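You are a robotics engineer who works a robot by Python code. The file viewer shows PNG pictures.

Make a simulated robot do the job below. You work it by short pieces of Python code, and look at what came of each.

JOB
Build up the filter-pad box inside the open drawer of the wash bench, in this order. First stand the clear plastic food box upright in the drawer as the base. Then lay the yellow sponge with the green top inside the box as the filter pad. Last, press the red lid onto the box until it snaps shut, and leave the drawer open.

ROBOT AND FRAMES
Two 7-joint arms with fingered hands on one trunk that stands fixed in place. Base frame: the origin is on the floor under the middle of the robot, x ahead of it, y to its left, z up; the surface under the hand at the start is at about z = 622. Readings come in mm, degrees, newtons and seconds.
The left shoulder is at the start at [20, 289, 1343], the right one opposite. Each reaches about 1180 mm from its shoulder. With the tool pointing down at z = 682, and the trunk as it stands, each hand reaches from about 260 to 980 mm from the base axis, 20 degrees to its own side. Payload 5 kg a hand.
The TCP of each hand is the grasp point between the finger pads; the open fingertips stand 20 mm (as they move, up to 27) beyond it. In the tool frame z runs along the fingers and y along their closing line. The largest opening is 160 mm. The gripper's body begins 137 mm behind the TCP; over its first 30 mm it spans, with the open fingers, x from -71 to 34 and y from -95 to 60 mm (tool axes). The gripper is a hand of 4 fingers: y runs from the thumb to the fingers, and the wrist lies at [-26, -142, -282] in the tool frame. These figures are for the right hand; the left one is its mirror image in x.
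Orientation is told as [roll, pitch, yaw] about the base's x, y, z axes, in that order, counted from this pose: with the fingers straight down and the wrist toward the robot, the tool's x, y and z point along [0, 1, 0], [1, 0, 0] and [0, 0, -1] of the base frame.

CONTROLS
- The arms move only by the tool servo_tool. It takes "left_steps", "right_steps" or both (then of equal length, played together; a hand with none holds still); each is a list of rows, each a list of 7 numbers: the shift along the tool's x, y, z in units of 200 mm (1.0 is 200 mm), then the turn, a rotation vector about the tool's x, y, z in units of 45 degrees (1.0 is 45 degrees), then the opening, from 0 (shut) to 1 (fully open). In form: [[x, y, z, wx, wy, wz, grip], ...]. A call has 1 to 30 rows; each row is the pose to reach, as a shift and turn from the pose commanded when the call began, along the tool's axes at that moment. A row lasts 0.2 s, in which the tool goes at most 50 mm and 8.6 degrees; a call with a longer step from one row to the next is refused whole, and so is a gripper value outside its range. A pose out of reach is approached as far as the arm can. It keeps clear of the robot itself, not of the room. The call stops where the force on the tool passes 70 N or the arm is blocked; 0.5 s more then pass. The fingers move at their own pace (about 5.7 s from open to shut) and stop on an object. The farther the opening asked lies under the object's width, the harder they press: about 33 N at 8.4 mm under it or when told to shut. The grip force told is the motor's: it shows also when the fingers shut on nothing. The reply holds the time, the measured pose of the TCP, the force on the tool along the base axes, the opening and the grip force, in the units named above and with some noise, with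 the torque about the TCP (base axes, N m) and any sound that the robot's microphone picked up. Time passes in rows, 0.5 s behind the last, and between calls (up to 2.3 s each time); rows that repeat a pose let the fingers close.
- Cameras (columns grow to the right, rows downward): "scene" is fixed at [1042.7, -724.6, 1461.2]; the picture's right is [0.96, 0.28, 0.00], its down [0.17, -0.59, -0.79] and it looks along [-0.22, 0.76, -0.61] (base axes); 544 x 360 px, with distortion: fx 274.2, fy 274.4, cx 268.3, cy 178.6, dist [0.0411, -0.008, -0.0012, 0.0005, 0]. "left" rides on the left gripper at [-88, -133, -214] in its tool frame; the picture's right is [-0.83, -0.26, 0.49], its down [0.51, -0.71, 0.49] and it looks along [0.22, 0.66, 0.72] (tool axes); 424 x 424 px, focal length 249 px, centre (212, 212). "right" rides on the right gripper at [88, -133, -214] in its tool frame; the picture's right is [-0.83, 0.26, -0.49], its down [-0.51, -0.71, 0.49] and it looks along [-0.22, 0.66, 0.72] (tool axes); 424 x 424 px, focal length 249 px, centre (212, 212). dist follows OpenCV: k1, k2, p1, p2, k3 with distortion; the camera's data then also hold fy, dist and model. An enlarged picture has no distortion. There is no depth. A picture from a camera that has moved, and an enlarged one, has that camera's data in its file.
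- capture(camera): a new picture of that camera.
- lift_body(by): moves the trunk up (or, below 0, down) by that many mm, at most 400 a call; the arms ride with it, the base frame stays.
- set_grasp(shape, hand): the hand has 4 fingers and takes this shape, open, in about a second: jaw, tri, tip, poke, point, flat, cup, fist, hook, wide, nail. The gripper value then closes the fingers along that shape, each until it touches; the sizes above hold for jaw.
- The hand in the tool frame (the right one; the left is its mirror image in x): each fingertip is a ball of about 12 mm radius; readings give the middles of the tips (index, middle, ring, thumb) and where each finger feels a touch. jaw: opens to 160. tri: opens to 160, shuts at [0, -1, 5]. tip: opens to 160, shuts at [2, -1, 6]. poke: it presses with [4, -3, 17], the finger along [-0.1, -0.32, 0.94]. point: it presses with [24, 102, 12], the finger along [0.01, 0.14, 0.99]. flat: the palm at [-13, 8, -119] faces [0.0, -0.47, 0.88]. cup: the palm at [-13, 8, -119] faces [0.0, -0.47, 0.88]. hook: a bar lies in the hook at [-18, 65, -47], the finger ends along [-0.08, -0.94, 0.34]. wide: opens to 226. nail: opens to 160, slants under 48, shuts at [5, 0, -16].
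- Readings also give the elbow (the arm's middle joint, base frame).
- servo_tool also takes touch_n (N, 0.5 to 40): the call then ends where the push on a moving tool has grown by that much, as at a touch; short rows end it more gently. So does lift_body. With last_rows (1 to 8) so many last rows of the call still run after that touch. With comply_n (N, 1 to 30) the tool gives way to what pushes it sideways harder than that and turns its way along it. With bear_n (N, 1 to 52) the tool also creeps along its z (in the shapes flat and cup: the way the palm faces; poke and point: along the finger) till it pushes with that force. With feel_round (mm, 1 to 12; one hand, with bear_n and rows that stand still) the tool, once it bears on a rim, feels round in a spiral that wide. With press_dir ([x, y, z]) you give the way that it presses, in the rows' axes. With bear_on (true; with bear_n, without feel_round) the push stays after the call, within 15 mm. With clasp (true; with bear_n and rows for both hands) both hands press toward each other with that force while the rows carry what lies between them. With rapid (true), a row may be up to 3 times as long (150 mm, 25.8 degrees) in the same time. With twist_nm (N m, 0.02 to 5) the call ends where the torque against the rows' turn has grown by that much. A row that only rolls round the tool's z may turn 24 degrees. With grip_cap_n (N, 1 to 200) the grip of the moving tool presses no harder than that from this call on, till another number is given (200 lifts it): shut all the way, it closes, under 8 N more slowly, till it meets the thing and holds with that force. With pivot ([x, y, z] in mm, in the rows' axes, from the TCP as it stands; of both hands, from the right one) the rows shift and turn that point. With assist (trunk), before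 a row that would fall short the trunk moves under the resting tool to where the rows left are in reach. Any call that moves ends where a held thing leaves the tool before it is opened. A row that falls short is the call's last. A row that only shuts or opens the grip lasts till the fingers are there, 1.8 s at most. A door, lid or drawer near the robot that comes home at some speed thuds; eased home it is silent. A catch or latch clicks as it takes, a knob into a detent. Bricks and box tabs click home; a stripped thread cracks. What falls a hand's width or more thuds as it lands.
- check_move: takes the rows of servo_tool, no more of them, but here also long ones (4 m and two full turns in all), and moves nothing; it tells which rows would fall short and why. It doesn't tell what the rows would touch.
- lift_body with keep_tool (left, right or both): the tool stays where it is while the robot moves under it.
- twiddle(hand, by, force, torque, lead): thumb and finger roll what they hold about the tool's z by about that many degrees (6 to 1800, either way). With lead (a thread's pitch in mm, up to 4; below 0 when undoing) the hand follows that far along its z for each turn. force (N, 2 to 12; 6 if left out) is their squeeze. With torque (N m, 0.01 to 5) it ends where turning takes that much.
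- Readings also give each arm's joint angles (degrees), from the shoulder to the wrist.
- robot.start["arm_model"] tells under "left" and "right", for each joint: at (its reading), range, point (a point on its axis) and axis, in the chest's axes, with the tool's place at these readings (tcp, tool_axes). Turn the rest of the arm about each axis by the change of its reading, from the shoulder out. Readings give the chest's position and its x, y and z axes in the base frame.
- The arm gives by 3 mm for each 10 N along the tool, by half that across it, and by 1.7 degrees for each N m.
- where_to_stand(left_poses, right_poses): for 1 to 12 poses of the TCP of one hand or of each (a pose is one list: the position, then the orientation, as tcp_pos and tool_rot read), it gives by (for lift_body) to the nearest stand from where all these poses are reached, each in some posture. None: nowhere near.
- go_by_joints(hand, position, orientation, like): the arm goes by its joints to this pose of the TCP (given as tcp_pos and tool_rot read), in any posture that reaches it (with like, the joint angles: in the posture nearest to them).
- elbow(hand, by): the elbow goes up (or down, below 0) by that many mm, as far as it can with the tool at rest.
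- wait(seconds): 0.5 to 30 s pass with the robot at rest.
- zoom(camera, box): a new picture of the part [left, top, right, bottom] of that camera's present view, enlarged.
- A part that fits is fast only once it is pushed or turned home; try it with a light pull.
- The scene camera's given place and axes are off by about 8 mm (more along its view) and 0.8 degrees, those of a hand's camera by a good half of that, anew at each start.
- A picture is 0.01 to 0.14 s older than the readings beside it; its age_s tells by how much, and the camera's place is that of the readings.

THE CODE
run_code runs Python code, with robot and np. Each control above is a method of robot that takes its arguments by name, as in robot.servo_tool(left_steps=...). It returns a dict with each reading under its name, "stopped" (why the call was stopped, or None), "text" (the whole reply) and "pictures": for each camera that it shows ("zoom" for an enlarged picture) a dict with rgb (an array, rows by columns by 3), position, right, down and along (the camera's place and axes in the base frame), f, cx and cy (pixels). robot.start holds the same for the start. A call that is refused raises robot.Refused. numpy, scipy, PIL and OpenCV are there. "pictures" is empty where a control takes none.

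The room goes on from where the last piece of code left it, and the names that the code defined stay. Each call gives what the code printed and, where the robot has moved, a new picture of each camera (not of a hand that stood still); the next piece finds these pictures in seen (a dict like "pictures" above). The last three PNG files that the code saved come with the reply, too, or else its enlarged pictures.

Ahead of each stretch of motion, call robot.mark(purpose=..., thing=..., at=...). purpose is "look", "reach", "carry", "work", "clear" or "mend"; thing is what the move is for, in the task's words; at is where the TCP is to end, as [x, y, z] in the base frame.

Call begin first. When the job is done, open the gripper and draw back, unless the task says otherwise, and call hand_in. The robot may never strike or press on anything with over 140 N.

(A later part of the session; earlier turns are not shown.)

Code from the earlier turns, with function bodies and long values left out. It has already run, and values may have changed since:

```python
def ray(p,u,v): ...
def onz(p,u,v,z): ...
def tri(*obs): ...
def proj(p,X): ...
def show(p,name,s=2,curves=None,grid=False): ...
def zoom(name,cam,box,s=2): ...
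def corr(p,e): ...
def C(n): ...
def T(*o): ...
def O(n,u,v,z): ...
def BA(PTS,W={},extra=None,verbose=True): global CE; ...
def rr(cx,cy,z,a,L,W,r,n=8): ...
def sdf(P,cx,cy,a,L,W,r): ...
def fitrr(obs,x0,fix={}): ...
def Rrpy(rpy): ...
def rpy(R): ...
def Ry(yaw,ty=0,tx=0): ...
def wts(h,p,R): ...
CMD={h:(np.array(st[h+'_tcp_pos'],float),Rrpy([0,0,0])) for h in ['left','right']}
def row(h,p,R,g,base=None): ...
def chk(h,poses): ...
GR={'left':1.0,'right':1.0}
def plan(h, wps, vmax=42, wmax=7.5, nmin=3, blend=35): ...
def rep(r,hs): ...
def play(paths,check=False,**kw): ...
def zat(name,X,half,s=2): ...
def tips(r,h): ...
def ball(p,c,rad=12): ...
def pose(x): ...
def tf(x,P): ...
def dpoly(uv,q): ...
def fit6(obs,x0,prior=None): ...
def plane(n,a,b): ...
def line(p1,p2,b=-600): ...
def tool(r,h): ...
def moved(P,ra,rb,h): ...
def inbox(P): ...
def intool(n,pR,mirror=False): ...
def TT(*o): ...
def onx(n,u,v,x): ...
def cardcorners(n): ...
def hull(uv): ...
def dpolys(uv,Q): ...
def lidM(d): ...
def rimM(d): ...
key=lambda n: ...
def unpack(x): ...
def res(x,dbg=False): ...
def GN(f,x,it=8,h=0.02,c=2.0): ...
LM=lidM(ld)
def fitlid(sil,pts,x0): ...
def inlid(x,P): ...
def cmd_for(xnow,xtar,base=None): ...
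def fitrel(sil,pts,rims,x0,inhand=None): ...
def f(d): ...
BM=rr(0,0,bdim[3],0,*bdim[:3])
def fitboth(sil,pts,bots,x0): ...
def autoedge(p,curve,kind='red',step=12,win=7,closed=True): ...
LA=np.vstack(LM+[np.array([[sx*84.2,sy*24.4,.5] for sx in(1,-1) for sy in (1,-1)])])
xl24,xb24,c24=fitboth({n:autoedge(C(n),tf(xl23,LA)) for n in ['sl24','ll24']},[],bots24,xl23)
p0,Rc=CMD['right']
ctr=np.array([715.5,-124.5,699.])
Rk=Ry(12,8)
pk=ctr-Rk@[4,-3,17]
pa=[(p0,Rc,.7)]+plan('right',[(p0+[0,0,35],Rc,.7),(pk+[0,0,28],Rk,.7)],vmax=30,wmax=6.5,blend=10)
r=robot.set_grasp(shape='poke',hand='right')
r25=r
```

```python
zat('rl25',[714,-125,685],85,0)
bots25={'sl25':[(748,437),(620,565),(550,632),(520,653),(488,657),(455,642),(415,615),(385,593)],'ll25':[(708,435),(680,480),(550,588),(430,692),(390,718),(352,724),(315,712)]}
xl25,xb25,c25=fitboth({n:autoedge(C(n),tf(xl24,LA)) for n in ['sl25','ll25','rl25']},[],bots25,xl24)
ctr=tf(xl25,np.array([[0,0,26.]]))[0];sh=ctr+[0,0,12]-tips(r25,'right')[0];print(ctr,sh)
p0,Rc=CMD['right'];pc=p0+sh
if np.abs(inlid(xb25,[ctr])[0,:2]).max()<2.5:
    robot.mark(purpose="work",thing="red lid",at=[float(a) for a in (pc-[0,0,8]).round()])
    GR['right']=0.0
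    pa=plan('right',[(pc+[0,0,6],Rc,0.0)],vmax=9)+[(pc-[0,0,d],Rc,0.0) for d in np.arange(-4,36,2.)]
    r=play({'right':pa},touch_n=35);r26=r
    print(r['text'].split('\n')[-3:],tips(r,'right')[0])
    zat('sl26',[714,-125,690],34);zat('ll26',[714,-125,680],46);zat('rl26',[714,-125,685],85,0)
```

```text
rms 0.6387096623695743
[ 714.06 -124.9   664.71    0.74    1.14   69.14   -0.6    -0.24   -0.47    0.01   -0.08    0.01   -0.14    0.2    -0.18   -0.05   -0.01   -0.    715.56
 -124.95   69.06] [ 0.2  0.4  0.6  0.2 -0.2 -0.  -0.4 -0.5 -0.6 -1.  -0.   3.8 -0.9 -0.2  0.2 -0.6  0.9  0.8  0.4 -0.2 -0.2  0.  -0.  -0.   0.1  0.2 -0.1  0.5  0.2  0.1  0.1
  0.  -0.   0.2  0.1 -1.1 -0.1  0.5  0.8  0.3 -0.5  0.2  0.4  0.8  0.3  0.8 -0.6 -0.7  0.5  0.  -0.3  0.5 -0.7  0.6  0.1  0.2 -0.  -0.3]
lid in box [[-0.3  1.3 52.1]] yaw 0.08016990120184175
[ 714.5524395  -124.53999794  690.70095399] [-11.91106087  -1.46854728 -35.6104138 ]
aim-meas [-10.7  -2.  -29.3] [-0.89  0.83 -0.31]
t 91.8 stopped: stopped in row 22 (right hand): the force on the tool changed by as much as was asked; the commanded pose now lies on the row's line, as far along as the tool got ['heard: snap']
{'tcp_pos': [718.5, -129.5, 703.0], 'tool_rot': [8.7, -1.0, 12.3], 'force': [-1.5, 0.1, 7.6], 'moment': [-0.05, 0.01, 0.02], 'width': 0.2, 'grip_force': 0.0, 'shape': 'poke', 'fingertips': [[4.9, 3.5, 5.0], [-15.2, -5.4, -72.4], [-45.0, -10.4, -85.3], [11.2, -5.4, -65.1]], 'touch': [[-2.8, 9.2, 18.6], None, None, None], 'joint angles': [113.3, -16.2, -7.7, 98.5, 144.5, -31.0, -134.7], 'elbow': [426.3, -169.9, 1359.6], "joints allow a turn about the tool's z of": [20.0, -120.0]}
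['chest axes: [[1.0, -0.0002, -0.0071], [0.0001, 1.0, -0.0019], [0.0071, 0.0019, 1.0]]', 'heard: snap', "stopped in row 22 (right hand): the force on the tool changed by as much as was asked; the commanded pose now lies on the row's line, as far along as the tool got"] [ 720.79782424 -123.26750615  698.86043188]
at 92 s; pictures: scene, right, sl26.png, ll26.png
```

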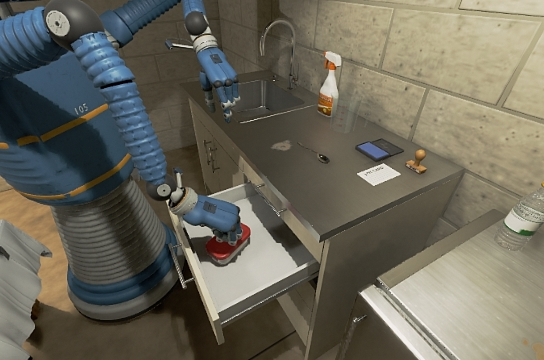

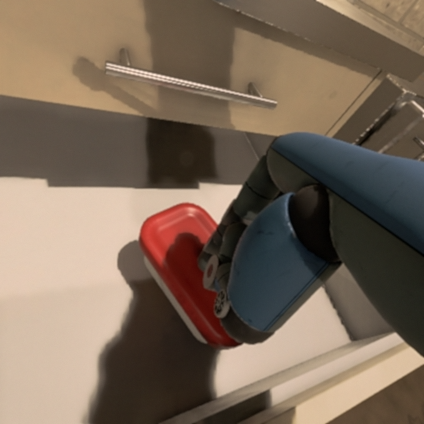

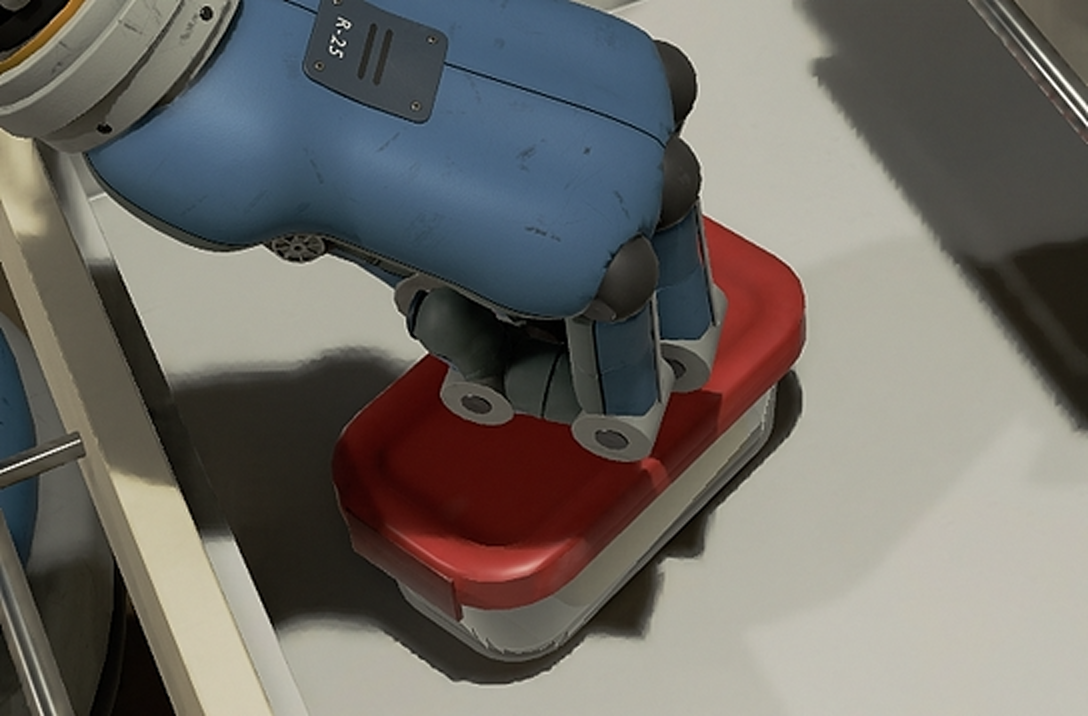

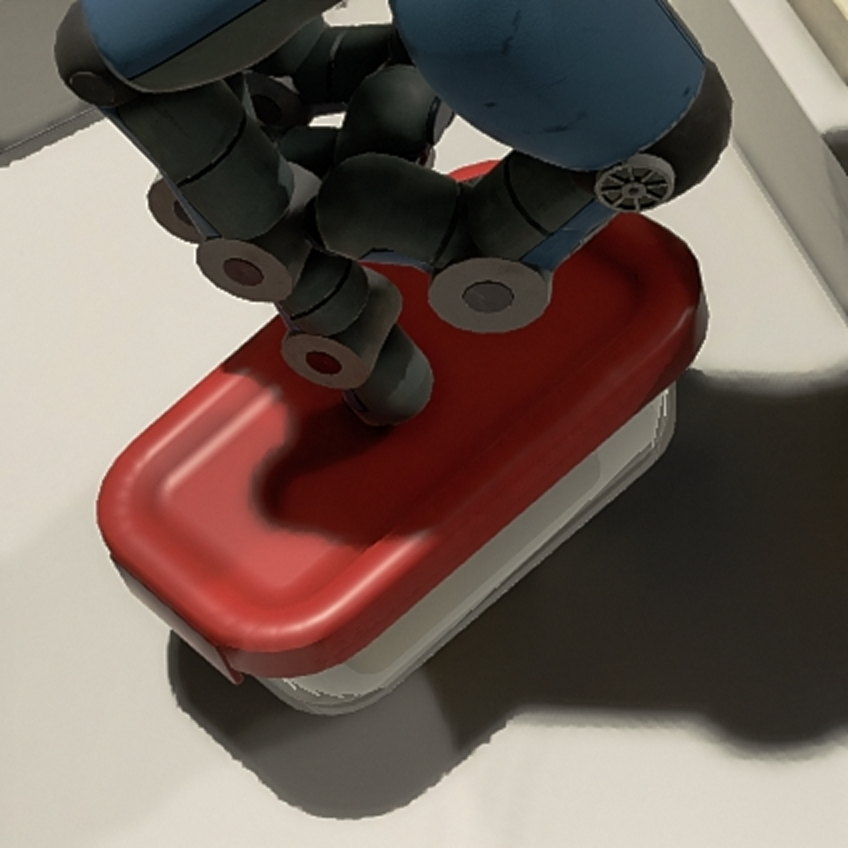

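```python
bots26={'sl26':[(771,441),(643,569),(573,637),(543,658),(511,662),(478,647),(437,620),(407,598)],'ll26':[(675,428),(647,472),(517,580),(399,684),(359,710),(321,716),(284,704)]}
x=xl25+[7,0,-1,0,0,0]
for i in range(2):
    xl26,xb26,c26=fitboth({n:autoedge(C(n),tf(x,LA),step=8) for n in ['sl26','ll26','rl26']},[],bots26,x);x=xl26
for xx in (xl25,xl26): print(tf(xx,np.array([[80,0,25.4],[-80,0,25.4],[0,45,25.4],[0,-45,25.4]]))[:,2].round(1))
for n in ['sl26','ll26','rl26']: show(c26(n),n,2,[tf(xl26,m) for m in LM[:2]]+[tf(xb26,BM)])
```

```text
rms 0.4380112738574441
[ 722.95 -124.82  663.3     0.47    0.25   69.23   -0.3     0.28   -0.61   -0.04   -0.03   -0.01    0.29    0.25   -0.06   -0.06    0.09    0.02  723.87
 -124.76   69.06] [ 0.4  0.1 -0.1  0.  -0.1 -0.3 -0.2 -0.1 -0.  -0.2 -0.1 -0.   0.1 -0.1 -0.2 -0.2 -0.1 -0.4  0.1  0.4  2.6  0.8  0.4 -0.1 -0.1 -0.1 -0.3 -0.2 -0.   0.2  0.3
  0.6  0.5 -0.2 -0.  -0.1 -0.1 -0.2  0.  -0.   0.2  0.1  0.  -1.   0.3  0.6  0.3 -0.4 -0.2 -0.2  0.2  0.2  0.1  0.2  0.1  0.   0.  -0.2 -0.  -0.  -0.1 -0.1
 -0.1 -0.1 -0.1  0.8  0.3  1.1  0.3  0.7  0.3  0.  -0.3 -0.3 -0.3 -0.5 -0.5 -0.5 -0.4 -0.4 -0.7 -0.1  0.2  0.6  0.3  0.6  0.3  0.3 -0.1 -0.1  0.  -0.  -0.1
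  0.5  0.4  0.8 -0.6 -0.7  0.6 -0.2 -0.4  0.2 -0.3  1.  -0.   0.1 -0.1 -0.5]
lid in box [[-0.3  0.7 50.7]] yaw 0.17506919950017164
rms 0.3519942311161045
[ 723.   -124.96  663.43    0.47    0.16   69.2    -0.21    0.28   -0.8    -0.03    0.      0.03    0.29    0.25   -0.12   -0.08    0.1    -0.02  723.82
 -124.75   69.08] [ 0.5  0.2 -0.   0.  -0.2 -0.2  0.   0.   0.  -0.2  0.   0.  -0.2 -0.2 -0.2  0.   0.1  0.4  0.6  0.6  0.7  0.2  0.2 -0.2 -0.2  0.  -0.2 -0.2  0.   0.3  0.5
  0.2  0.1 -0.4 -0.1 -0.2 -0.2 -0.2 -0.4 -0.2 -0.2  0.   0.  -0.2 -0.3 -0.3 -0.   0.2 -0.  -0.1 -0.1 -0.1 -0.1  0.1  0.1  0.1  0.1  0.3  0.4  0.9 -1.   0.4
  0.5  0.4  0.5  0.2 -0.4 -0.4 -0.2 -0.3 -0.4 -0.   0.3 -0.   0.6 -0.   0.4  0.   0.3  0.   0.   0.3  0.   0.   0.   0.   0.   0.   0.   0.   0.   0.  -0.2
 -0.2  0.   0.   0.   0.   0.1 -0.2 -0.2 -0.2 -0.2 -0.2 -0.2 -0.2  0.1  0.3  0.8  0.2  0.9  0.4  0.6  0.3  0.1 -0.3 -0.3 -0.5 -0.5 -0.5 -0.5 -0.5 -0.5 -0.5
 -0.4  0.1  0.4  0.3  0.4  0.7  0.5  0.5  0.3  0.3  0.  -0.2  0.  -0.2 -0.2  0.4  0.4  0.8 -0.6 -0.7  0.6 -0.1 -0.4  0.1 -0.3  1.  -0.1  0.1 -0.1 -0.5]
lid in box [[-0.5  0.6 50.8]] yaw 0.1191991800581036
[688.5 691.7 690.7 689.5]
[688.6 689.  689.2 688.5]
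at 92 s; pictures: sl26.png, ll26.png, rl26.png
```

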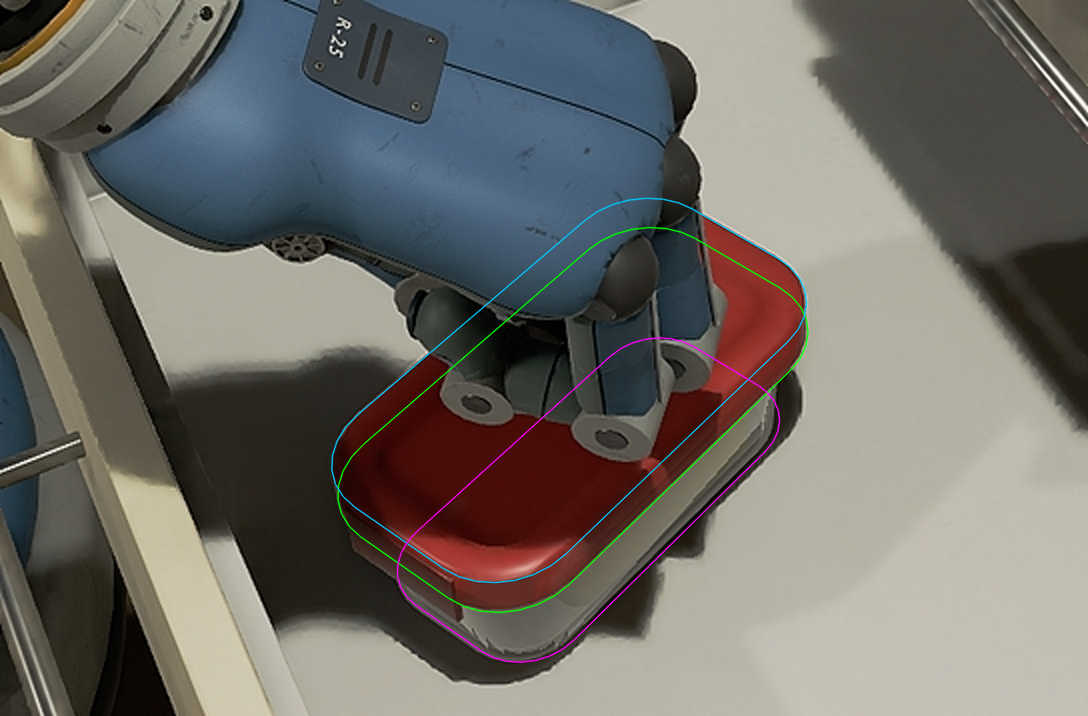

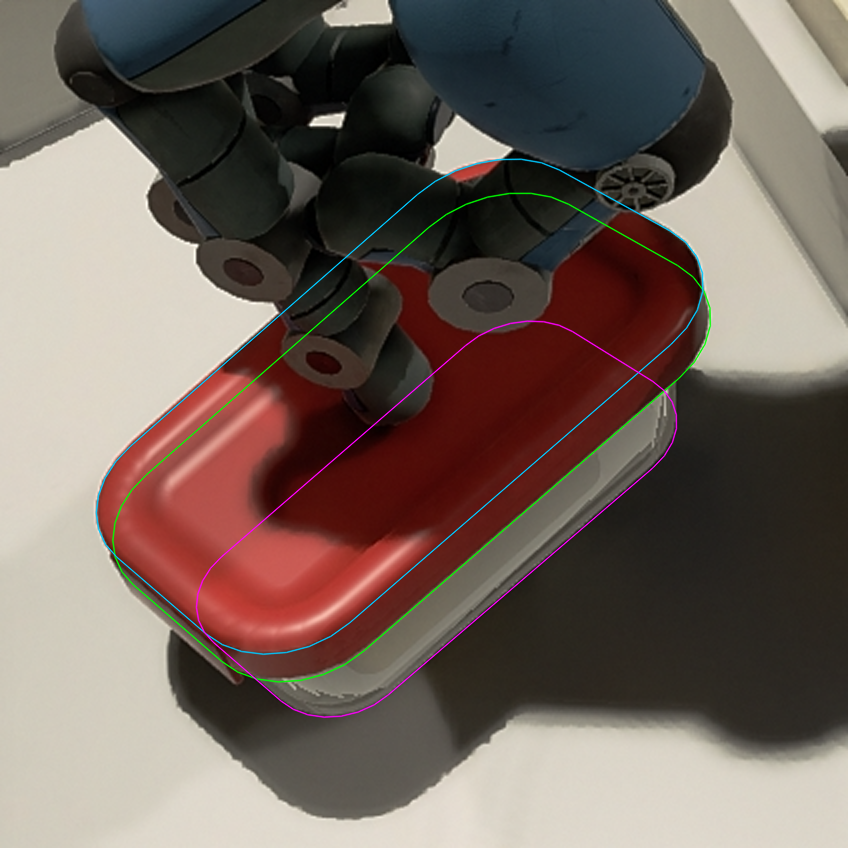

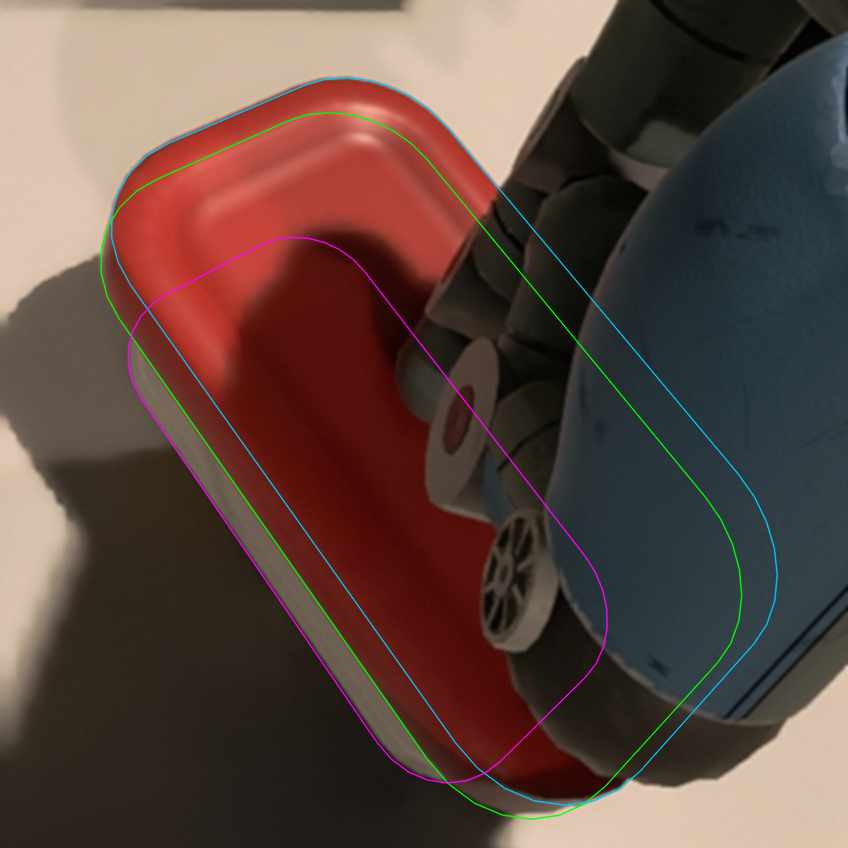

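```python
p0,Rc=CMD['right']
pa=plan('right',[(p0+[-2,0,70],Rc,0.0),([700,-150,980],Ry(14,6),1.0)],vmax=40)
play({'right':pa},check=True)
robot.mark(purpose="clear",thing="red lid",at=[700,-150,980])
r=play({'right':pa})
r=robot.set_grasp(shape='jaw',hand='right');rep(r,['right','left']);r27=r
zat('sl27',[722,-125,670],30);zat('ll27',[722,-125,670],42);zat('rl27',[722,-125,680],60,0)
x=xl26
for i in range(2):
    x=fitlid({n:autoedge(C(n),tf(x,LA),step=14) for n in ['sl27','ll27','rl27']},[],x)
print(tf(x,np.array([[80,0,25.4],[-80,0,25.4],[0,45,25.4],[0,-45,25.4]]))[:,2].round(1))
zoom('sd27','scene',[140,170,360,350]);
```

```text
10 every row is in reach
right fingertips at the last pose, as now bent (base frame): [[701.0, -143.0, 973.0], [698.0, -173.0, 1050.0], [701.0, -204.0, 1060.0], [693.0, -146.0, 1045.0]]
aim-meas [ 0.  -0.6  1.2] [ 0.22 -0.05  0.2 ]
t 94.5 stopped: None []
{'tcp_pos': [700.0, -149.4, 978.8], 'tool_rot': [5.8, 0.1, 13.8], 'force': [-0.2, -0.2, -0.7], 'moment': [-0.03, 0.0, 0.02], 'width': 0.2, 'grip_force': 0.1, 'shape': 'poke', 'fingertips': [[4.8, 1.2, 4.7], [-15.2, -5.4, -72.4], [-45.0, -10.4, -85.3], [9.2, -5.0, -64.9]], 'joint angles': [145.1, 5.5, 11.2, 110.3, 117.5, -0.5, -126.6], 'elbow': [303.3, -325.0, 1571.3], "joints allow a turn about the tool's z of": [350.0, -30.0]}
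t 95.4 stopped: None []
{'tcp_pos': [700.3, -149.3, 978.8], 'tool_rot': [5.8, 0.1, 14.0], 'force': [1.0, 0.7, 1.0], 'moment': [0.03, 0.01, 0.0], 'width': 150.0, 'grip_force': 0.0, 'shape': 'jaw', 'fingertips': [[10.5, 89.7, 6.1], [-19.4, 87.8, 6.9], [-48.0, 80.8, 2.4], [0.6, -87.7, 3.6]], 'joint angles': [145.0, 5.8, 11.4, 110.2, 117.2, -0.4, -126.8], 'elbow': [304.9, -326.1, 1567.0]}
{'tcp_pos': [589.6, 190.9, 1022.1], 'tool_rot': [-0.2, -0.1, -35.1], 'force': [-0.3, -0.3, -0.4], 'moment': [0.0, -0.02, -0.02], 'width': 85.1, 'grip_force': 0.1, 'shape': 'tip', 'fingertips': [[0.0, 54.2, 7.2], [15.2, -4.8, -73.1], [45.4, -10.9, -86.6], [0.0, -57.2, 4.8]], 'joint angles': [132.9, 52.0, 51.0, 123.9, -93.2, -42.2, 37.8], 'elbow': [249.6, 625.9, 1410.7]}
rms 0.522550698689118
[ 726.7 -125.7  663.7    0.1   -0.4   69. ] [ 0.  -0.1 -0.2 -0.4 -0.1 -0.3 -0.3 -0.2 -0.1  0.1  1.   0.1 -0.1  0.   0.4  0.2  0.4  0.4 -0.3 -0.9 -0.9 -1.1 -0.9 -0.5 -0.4 -1.  -0.4  0.9  0.8  0.8  0.3
 -0.1 -0.5 -0.6 -0.4 -0.6 -0.1  0.2 -0.9 -1.4  0.   0.4  0.3  0.3  0.2  0.   0.   0.  -0.  -0.3  0.2  0.6]
rms 0.4996769216766389
[ 726.6 -125.6  663.5   -0.    -0.1   69.3] [-0.4 -0.3 -0.3 -0.3 -0.3 -0.3 -0.3 -0.2 -0.2 -0.2 -0.2  0.7  1.3  1.6  0.2 -0.1 -0.1  0.3  0.2  0.1 -0.4 -0.9 -1.1 -1.  -1.2 -0.9 -0.6 -0.6 -0.1 -0.2 -0.1
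 -0.1 -0.2 -0.4 -0.3 -0.2 -0.4 -0.3 -0.2 -0.4 -0.3 -0.5 -0.1  0.2  0.5 -0.2  0.5  0.3  0.6  0.5  0.   0.1 -0.   0.   0.1 -0.   0.   0.1 -0.  -0.2 -0.1 -0.
 -0.2 -0.1 -0.3  0.2  0.4  0.6  0.8  0.4 -0.  -0.3 -0.5 -0.7 -0.6 -0.6 -0.4  0.2  0.7 -1.  -1.2 -1.3 -0.3 -0.1 -0.1  0.7  1.3  1.1  0.7  0.6  0.1 -0.  -0.
 -0.1 -0.1 -0.1  0.1  0.5  0.6  0.4  0.5  0.1  0.  -0.1 -0.  -0.1 -0.1 -0.2 -0.2 -0.3 -0.2 -0.3 -0.3 -0.4 -0.3]
[689.  688.7 688.8 688.9]
at 95 s; pictures: scene, right, sl27.png, ll27.png, sd27.png
```

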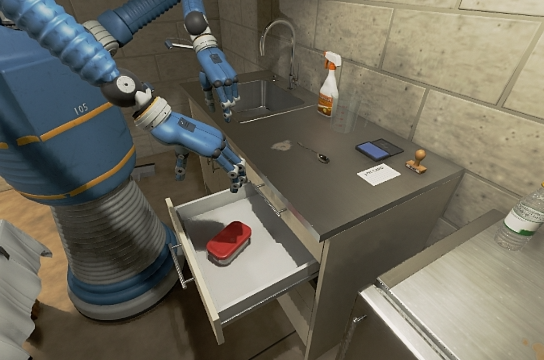

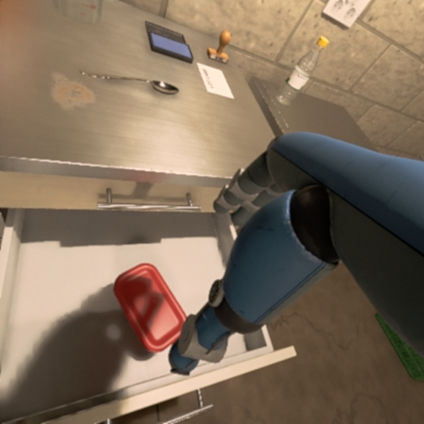

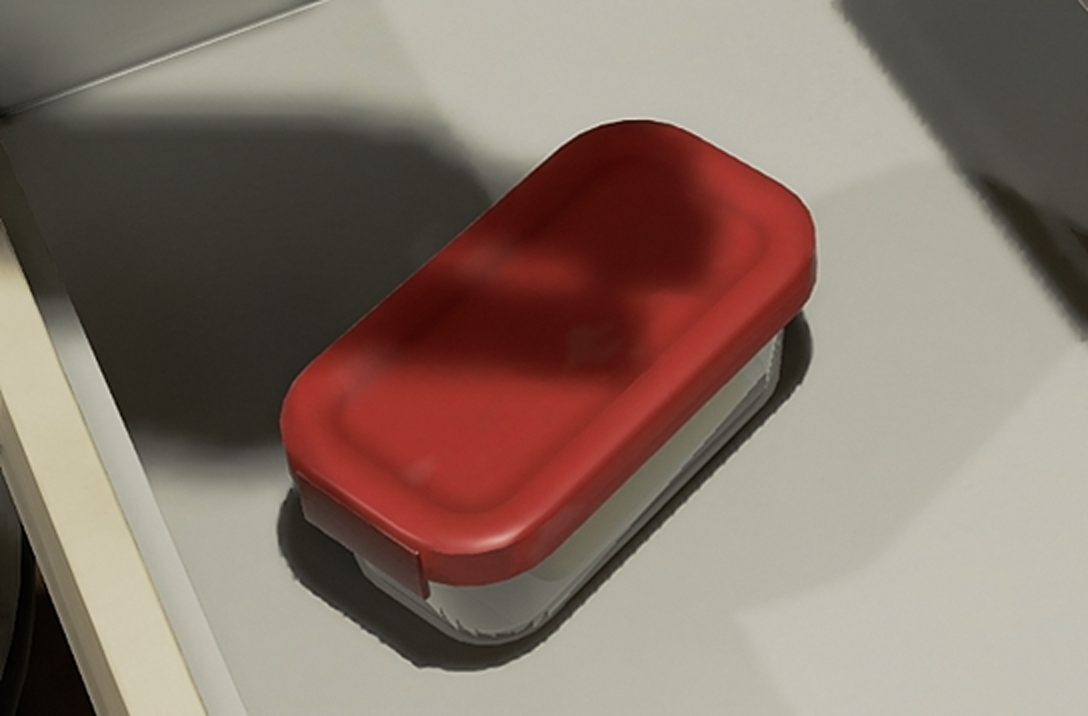

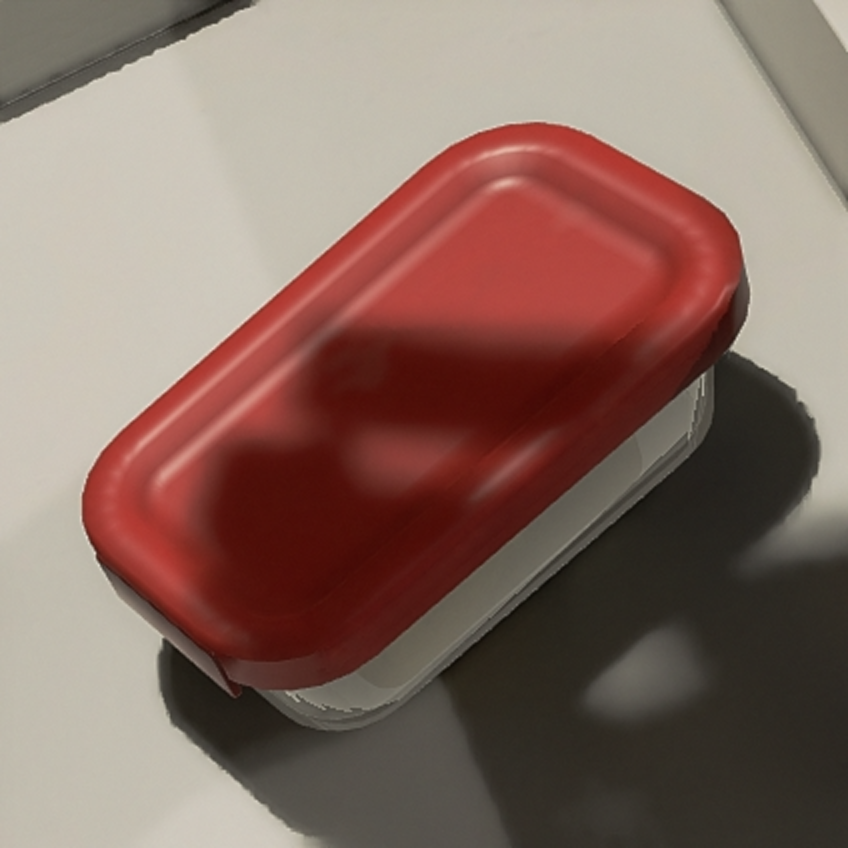

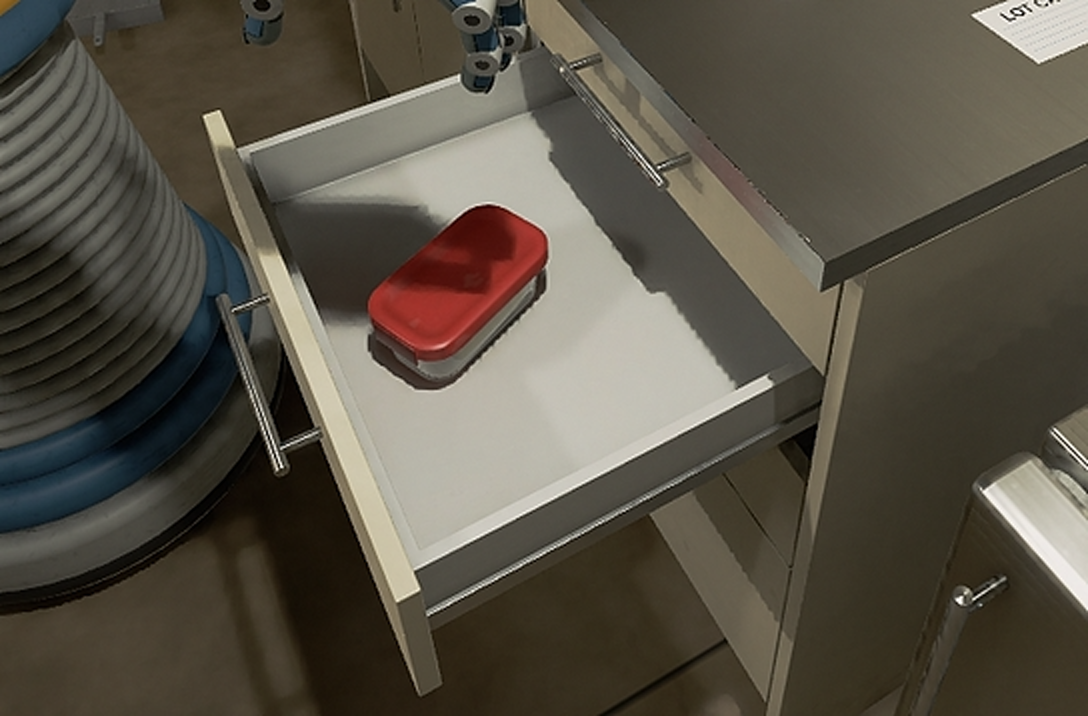

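Request:
hand_in()

```text
Handed in.
```

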